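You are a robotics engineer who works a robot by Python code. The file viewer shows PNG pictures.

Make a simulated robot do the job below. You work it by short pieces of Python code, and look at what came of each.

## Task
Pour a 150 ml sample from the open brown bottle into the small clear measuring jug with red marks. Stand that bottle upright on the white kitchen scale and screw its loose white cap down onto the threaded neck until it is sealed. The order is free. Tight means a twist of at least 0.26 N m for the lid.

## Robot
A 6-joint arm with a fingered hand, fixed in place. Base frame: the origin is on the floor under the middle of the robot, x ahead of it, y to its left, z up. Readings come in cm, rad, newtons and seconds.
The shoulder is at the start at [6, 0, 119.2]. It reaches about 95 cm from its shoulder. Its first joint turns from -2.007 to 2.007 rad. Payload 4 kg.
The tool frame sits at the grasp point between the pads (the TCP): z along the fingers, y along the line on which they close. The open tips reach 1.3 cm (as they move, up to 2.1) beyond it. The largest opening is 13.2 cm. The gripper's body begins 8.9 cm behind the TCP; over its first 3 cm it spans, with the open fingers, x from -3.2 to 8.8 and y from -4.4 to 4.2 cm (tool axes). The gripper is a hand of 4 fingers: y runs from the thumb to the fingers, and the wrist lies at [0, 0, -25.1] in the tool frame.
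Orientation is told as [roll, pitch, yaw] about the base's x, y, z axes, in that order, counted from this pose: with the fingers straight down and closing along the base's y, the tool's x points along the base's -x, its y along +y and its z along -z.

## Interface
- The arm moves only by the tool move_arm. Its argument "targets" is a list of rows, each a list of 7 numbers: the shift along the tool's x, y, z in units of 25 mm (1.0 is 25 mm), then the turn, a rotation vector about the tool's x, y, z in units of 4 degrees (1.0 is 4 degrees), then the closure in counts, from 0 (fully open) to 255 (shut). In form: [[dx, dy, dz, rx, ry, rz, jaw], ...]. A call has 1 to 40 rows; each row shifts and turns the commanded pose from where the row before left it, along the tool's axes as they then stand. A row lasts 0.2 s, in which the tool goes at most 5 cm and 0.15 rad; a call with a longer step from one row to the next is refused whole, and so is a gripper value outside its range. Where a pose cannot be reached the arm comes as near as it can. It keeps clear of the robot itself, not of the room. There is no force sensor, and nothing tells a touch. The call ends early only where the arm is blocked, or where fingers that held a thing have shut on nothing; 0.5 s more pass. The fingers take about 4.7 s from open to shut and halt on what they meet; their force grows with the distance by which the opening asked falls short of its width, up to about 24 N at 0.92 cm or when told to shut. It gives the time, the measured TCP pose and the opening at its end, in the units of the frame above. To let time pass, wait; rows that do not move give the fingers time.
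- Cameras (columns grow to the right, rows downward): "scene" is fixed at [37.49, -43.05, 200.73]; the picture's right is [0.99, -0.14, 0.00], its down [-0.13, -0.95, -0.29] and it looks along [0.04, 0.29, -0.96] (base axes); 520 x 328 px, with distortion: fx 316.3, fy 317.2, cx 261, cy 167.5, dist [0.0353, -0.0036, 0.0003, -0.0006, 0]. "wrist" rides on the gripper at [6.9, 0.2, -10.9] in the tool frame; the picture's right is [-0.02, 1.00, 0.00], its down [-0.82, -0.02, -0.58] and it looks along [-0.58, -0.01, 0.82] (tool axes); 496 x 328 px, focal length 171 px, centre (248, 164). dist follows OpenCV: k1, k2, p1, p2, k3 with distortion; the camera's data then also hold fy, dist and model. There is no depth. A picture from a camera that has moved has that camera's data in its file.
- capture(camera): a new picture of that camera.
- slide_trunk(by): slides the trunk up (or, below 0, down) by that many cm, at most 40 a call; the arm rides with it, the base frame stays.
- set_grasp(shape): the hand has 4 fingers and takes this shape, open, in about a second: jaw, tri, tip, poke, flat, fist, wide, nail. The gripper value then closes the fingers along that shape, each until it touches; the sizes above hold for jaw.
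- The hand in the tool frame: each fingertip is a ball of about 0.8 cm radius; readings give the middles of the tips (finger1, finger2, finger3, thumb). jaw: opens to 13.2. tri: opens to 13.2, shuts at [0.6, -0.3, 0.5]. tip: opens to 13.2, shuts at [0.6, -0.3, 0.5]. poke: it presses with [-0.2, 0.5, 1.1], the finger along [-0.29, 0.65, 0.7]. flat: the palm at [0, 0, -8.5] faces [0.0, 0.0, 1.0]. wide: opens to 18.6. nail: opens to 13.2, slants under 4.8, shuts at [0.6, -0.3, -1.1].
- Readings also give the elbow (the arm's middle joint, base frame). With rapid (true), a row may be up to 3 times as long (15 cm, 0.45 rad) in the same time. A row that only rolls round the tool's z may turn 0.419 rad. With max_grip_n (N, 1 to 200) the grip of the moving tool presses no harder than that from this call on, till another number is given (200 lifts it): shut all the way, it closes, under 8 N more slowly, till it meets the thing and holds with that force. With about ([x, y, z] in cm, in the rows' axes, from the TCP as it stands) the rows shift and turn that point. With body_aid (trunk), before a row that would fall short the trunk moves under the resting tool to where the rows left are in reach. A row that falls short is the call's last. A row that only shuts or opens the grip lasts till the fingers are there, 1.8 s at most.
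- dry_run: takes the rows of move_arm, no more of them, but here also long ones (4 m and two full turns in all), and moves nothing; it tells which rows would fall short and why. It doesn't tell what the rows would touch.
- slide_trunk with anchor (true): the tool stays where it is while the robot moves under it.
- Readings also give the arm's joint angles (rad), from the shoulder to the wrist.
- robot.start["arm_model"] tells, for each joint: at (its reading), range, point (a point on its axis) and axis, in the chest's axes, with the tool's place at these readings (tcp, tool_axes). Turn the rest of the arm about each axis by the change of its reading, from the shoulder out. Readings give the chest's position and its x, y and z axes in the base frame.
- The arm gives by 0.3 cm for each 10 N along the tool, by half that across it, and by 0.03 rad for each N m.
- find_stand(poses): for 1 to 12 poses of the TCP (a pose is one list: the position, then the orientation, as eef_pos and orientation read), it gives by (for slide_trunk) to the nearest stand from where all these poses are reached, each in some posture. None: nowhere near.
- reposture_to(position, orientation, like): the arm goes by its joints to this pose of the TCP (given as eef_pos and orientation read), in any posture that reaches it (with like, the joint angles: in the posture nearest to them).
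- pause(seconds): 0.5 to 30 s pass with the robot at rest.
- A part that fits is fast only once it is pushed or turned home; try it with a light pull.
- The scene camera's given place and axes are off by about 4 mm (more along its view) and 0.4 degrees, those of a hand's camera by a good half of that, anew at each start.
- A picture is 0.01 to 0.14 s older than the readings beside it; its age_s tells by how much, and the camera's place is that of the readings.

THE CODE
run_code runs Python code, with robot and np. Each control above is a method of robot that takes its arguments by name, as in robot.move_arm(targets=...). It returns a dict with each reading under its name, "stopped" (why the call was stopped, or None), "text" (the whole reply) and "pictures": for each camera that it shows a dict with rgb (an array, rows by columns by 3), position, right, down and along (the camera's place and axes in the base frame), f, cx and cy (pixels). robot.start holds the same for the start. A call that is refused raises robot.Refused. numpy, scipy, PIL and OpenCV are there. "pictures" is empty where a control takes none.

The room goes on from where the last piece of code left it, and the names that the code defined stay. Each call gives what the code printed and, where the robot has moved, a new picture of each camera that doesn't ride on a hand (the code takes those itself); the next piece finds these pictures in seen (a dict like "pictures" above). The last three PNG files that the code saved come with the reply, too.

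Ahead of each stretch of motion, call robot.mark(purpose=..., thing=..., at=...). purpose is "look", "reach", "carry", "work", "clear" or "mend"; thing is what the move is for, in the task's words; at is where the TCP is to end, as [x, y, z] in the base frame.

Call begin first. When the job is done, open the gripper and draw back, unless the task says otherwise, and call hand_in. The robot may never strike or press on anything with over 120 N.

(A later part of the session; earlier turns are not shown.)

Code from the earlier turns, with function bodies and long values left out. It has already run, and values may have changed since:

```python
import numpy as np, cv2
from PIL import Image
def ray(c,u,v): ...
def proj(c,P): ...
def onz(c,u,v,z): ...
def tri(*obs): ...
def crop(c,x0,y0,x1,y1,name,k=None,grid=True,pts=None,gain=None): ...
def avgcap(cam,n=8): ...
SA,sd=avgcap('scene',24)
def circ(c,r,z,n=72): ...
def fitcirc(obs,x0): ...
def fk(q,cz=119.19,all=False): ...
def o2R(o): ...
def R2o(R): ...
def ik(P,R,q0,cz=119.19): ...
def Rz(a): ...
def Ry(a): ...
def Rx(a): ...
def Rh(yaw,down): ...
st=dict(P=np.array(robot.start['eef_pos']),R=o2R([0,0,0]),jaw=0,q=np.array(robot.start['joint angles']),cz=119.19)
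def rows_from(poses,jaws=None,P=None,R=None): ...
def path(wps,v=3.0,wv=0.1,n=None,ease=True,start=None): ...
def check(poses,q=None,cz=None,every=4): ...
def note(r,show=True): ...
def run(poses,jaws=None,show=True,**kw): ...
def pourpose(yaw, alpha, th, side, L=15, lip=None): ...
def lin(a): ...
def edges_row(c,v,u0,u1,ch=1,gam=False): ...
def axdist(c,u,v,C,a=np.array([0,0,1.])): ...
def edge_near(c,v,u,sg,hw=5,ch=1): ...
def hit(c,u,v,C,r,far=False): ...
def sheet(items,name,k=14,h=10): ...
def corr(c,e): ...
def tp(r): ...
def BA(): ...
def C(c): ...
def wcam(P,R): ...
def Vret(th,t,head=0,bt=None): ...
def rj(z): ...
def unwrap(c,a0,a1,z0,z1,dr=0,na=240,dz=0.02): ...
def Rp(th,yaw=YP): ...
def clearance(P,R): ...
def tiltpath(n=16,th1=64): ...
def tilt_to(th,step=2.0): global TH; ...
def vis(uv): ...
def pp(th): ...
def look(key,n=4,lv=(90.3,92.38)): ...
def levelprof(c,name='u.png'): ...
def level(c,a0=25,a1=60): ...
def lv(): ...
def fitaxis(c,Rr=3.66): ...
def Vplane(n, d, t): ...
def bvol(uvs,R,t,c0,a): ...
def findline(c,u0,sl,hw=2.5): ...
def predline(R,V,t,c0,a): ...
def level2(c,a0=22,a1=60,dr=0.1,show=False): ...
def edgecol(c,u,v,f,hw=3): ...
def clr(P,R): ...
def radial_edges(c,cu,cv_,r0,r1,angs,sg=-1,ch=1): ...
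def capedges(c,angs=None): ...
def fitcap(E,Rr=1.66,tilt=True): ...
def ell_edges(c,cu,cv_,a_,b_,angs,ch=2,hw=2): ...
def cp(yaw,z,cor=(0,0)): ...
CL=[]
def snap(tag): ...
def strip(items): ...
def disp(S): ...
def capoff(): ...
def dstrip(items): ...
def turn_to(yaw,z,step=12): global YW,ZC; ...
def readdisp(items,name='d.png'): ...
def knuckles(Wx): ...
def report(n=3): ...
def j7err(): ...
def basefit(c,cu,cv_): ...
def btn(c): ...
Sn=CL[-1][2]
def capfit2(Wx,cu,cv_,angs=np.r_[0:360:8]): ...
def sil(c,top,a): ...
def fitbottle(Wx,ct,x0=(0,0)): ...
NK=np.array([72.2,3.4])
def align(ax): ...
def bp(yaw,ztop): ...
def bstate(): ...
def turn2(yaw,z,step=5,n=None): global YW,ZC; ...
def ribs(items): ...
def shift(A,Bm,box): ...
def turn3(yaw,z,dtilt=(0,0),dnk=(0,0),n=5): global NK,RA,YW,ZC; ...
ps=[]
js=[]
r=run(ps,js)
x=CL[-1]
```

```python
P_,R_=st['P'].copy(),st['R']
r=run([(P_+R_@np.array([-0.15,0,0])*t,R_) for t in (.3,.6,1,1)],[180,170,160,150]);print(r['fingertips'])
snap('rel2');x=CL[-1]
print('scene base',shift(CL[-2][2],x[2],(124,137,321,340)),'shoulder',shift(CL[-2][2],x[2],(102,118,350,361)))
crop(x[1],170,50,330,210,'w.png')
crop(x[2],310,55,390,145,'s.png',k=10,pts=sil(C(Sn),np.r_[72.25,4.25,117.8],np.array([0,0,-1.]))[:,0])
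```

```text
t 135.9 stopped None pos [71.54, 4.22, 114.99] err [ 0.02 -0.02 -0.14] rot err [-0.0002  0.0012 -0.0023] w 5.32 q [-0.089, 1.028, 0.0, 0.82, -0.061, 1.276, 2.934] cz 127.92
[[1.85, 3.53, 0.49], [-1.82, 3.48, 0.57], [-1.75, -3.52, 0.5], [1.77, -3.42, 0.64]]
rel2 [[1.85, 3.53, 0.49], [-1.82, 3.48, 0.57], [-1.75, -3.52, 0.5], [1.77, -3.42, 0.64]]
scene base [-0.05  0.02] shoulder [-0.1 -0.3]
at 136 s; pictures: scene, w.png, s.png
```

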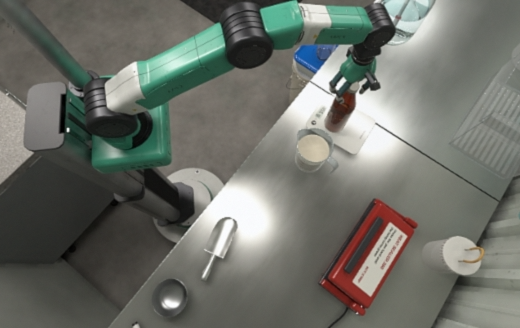

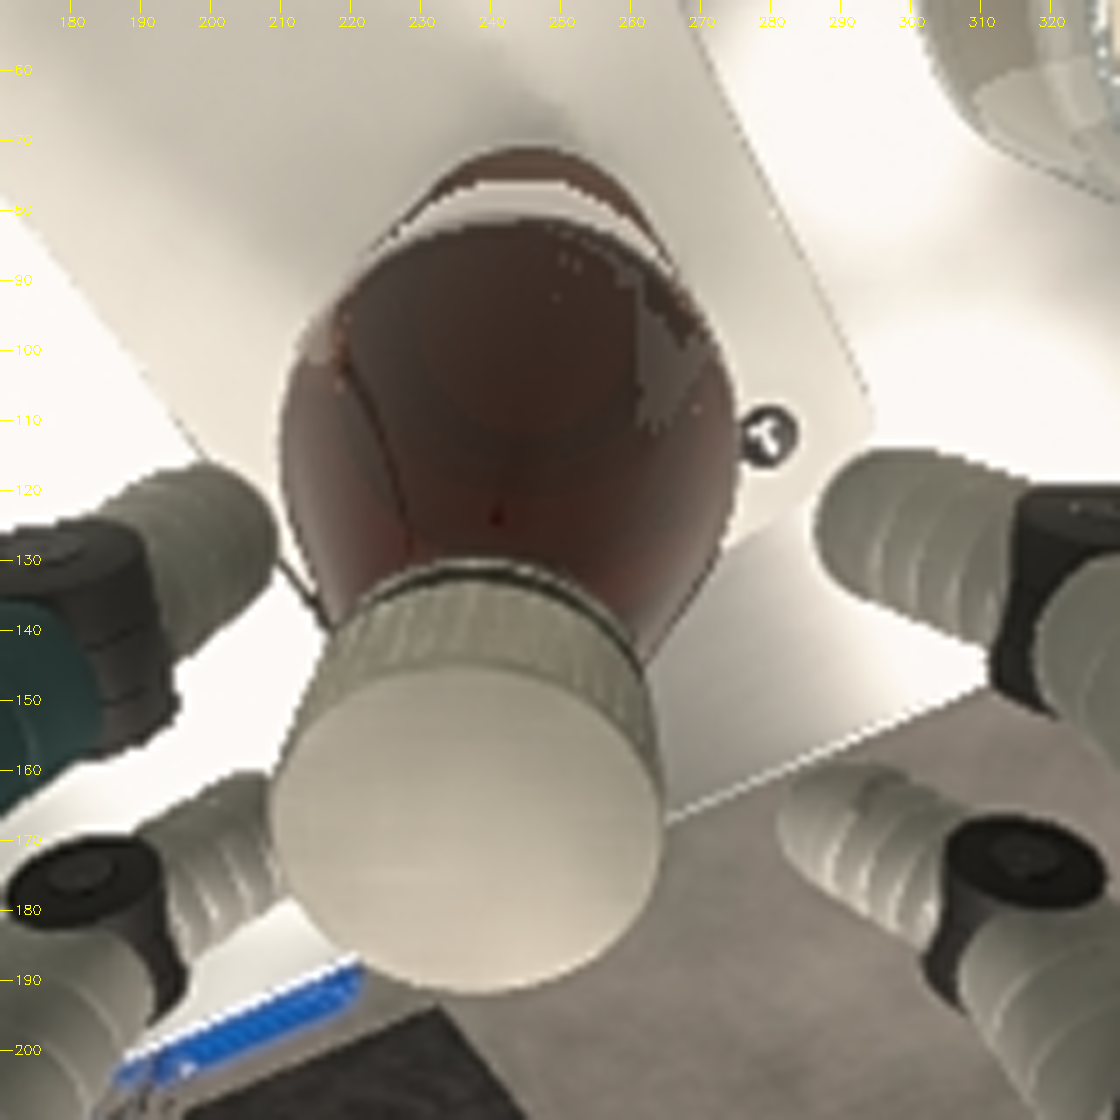

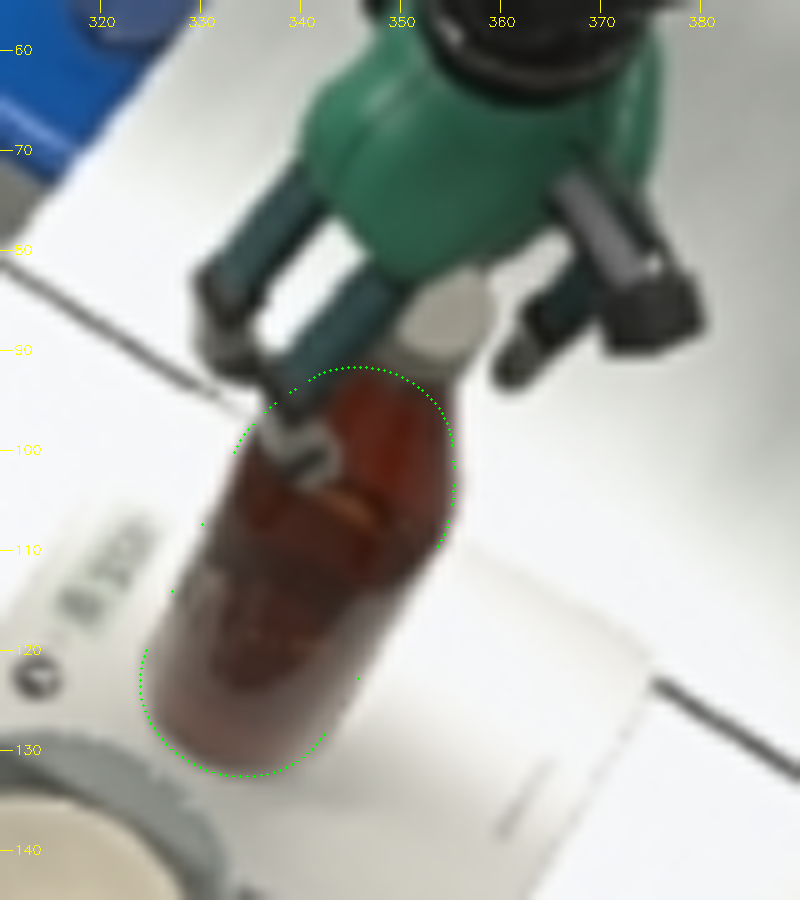

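```python
P_,R_=st['P'].copy(),st['R']
Pe=np.array([62,-6,128.])
robot.mark(purpose='clear',thing='capped brown bottle on the scale',at=Pe.tolist())
ps=path([(P_+[0.2,0,5.5],R_),(Pe,Rh(95,90))],v=1.8)
check(ps,every=3)
d=robot.dry_run(targets=rows_from(ps,0));print(d['text'])
if 'every row is in reach' in d['text']:
    r=run(ps,np.linspace(135,0,len(ps)))
    r=robot.pause(seconds=1.0);note(r)
    Wf,_=avgcap('wrist',24);Sf,_=avgcap('scene',12)
    crop(Wf,0,0,496,328,'w.png',k=3)
    crop(Sf,240,60,400,200,'s.png')
    Image.fromarray(cv2.resize(np.clip(np.abs(Sf['rgb']-SA['rgb'])*4,0,255).astype(np.uint8),None,fx=2,fy=2)).save('diff.png')
    E=ell_edges(CL[-1][1],236.7,168.5,28,23.6,np.r_[0:360:8],0,2);x,_=fitcap(E,1.68);P,R=tp(CL[-1][3]);print('cap top',(P+R@x[:3]).round(2),'normal',(R@np.r_[x[3:],1]).round(3))
```

```text
0 [ 71.6   4.2 115.8] [-0.09  1.02  0.    0.81 -0.06  1.29  2.93] 0.0
3 [ 71.7   4.2 120.5] [-0.09  1.02  0.    0.67 -0.06  1.44  2.92] 0.0
6 [ 70.5   3.  124. ] [-0.06  0.96  0.    0.67 -0.04  1.5   2.97] 0.0
9 [ 67.1  -0.7 126.7] [ 0.    0.81  0.    0.9  -0.02  1.43  2.98] 0.0
12 [ 62.6  -5.3 127.9] [ 0.09  0.66  0.    1.15 -0.    1.33  2.95] 0.0
13 [ 62.  -6. 128.] [ 0.11  0.64  0.    1.18 -0.    1.32  2.95] 0.0
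max dq 0.093
every row is in reach
fingertips at the last pose, as now bent (base frame): [[58.7, -8.1, 127.5], [58.3, -4.5, 127.5], [65.3, -3.9, 127.5], [65.6, -7.5, 127.4]]
t 139.0 stopped None pos [61.95, -6.08, 128.06] err [-0.05 -0.08  0.06] rot err [0.0009 0.0011 0.0019] w 13.22 q [0.108, 0.644, 0.0, 1.173, 0.0, 1.326, 2.946] cz 127.92
t 140.0 stopped None pos [61.96, -5.94, 128.08] err [-0.04  0.06  0.08] rot err [-0.0012  0.0019  0.0019] w 13.22 q [0.106, 0.644, 0.0, 1.173, 0.0, 1.328, 2.948] cz 127.92
cap top [ 72.38   3.81 117.77] normal [-0.489  2.915 -1.176]
at 140 s; pictures: scene, w.png, s.png, diff.png
```

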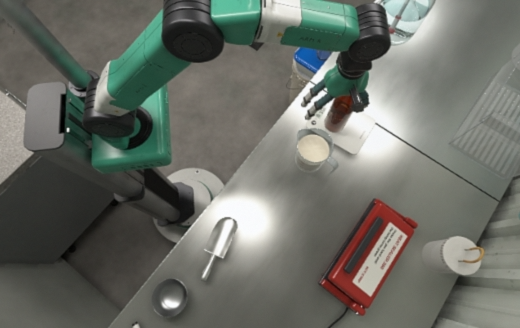

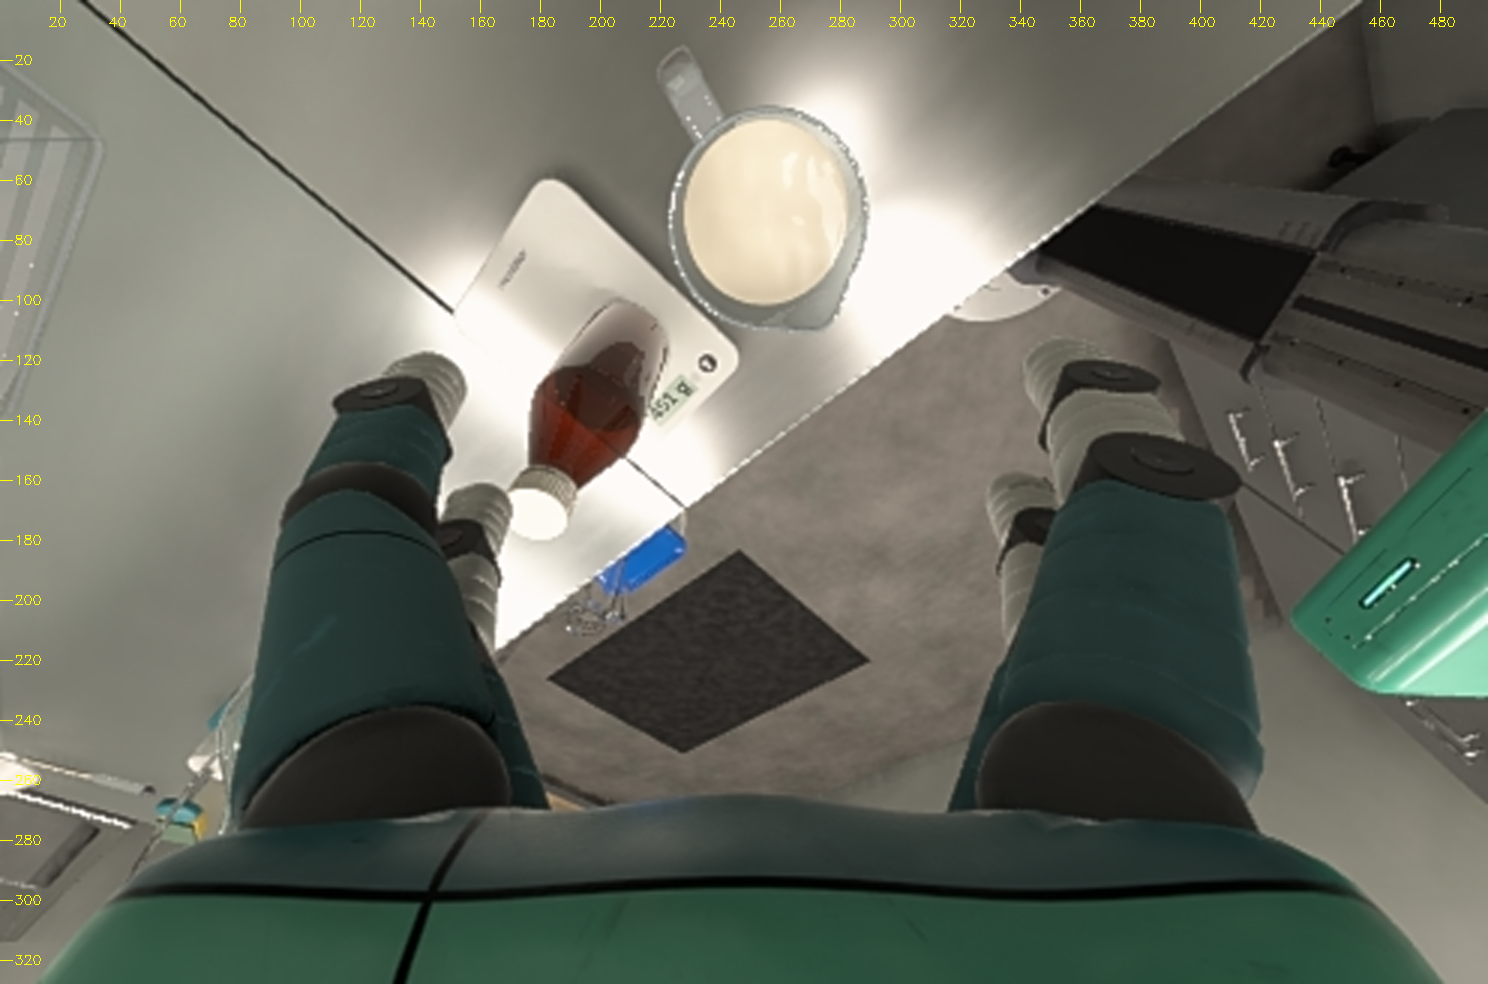

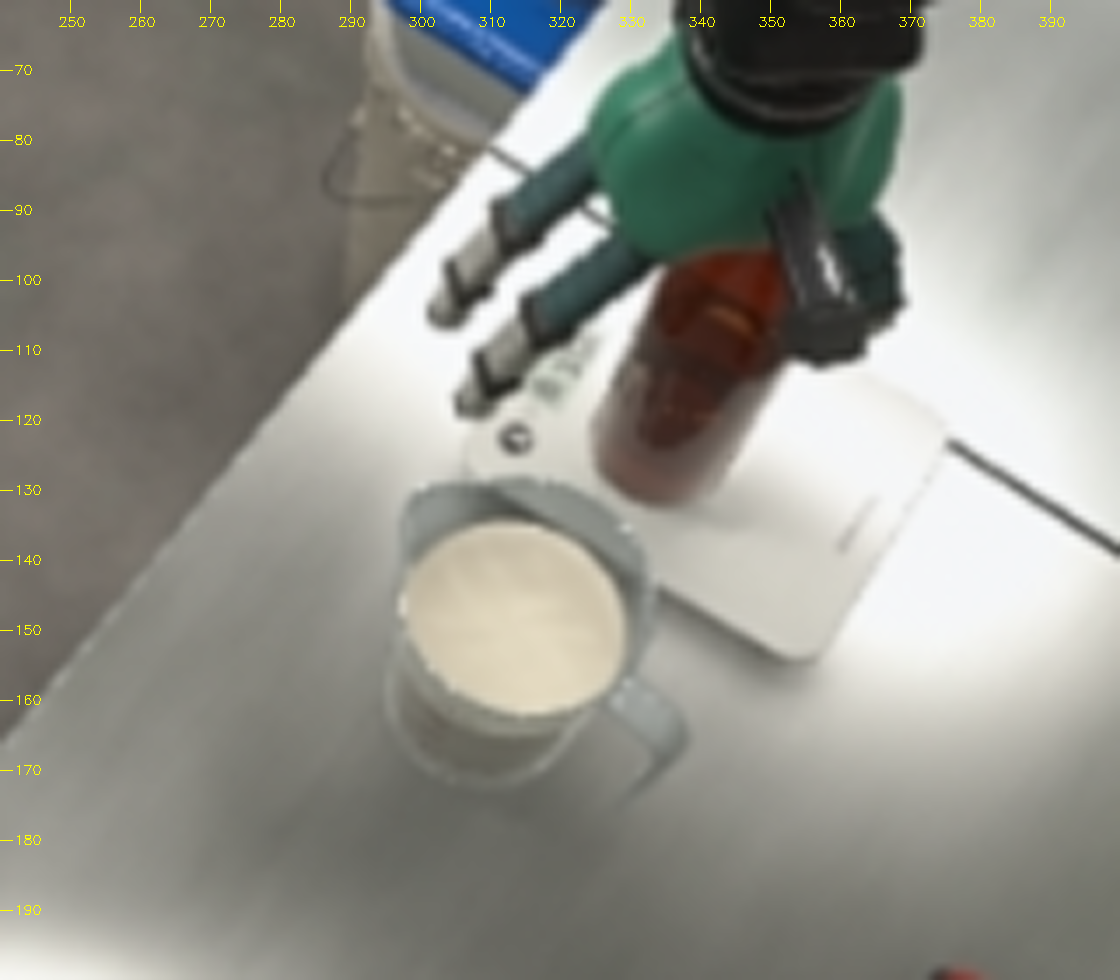

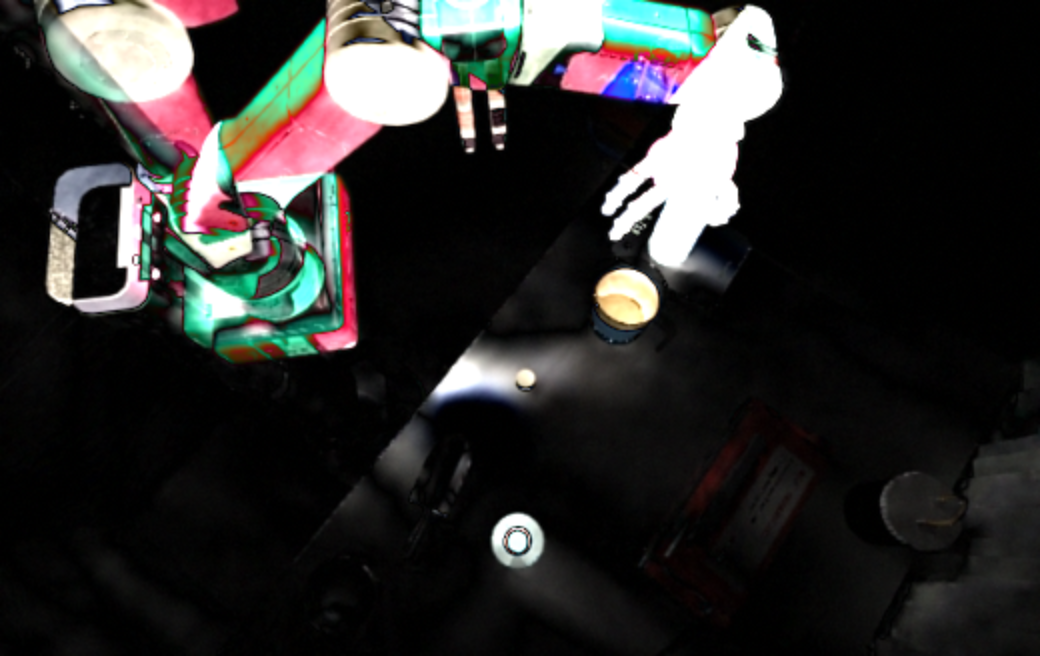

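Request:
hand_in()

```text
Handed in.
```

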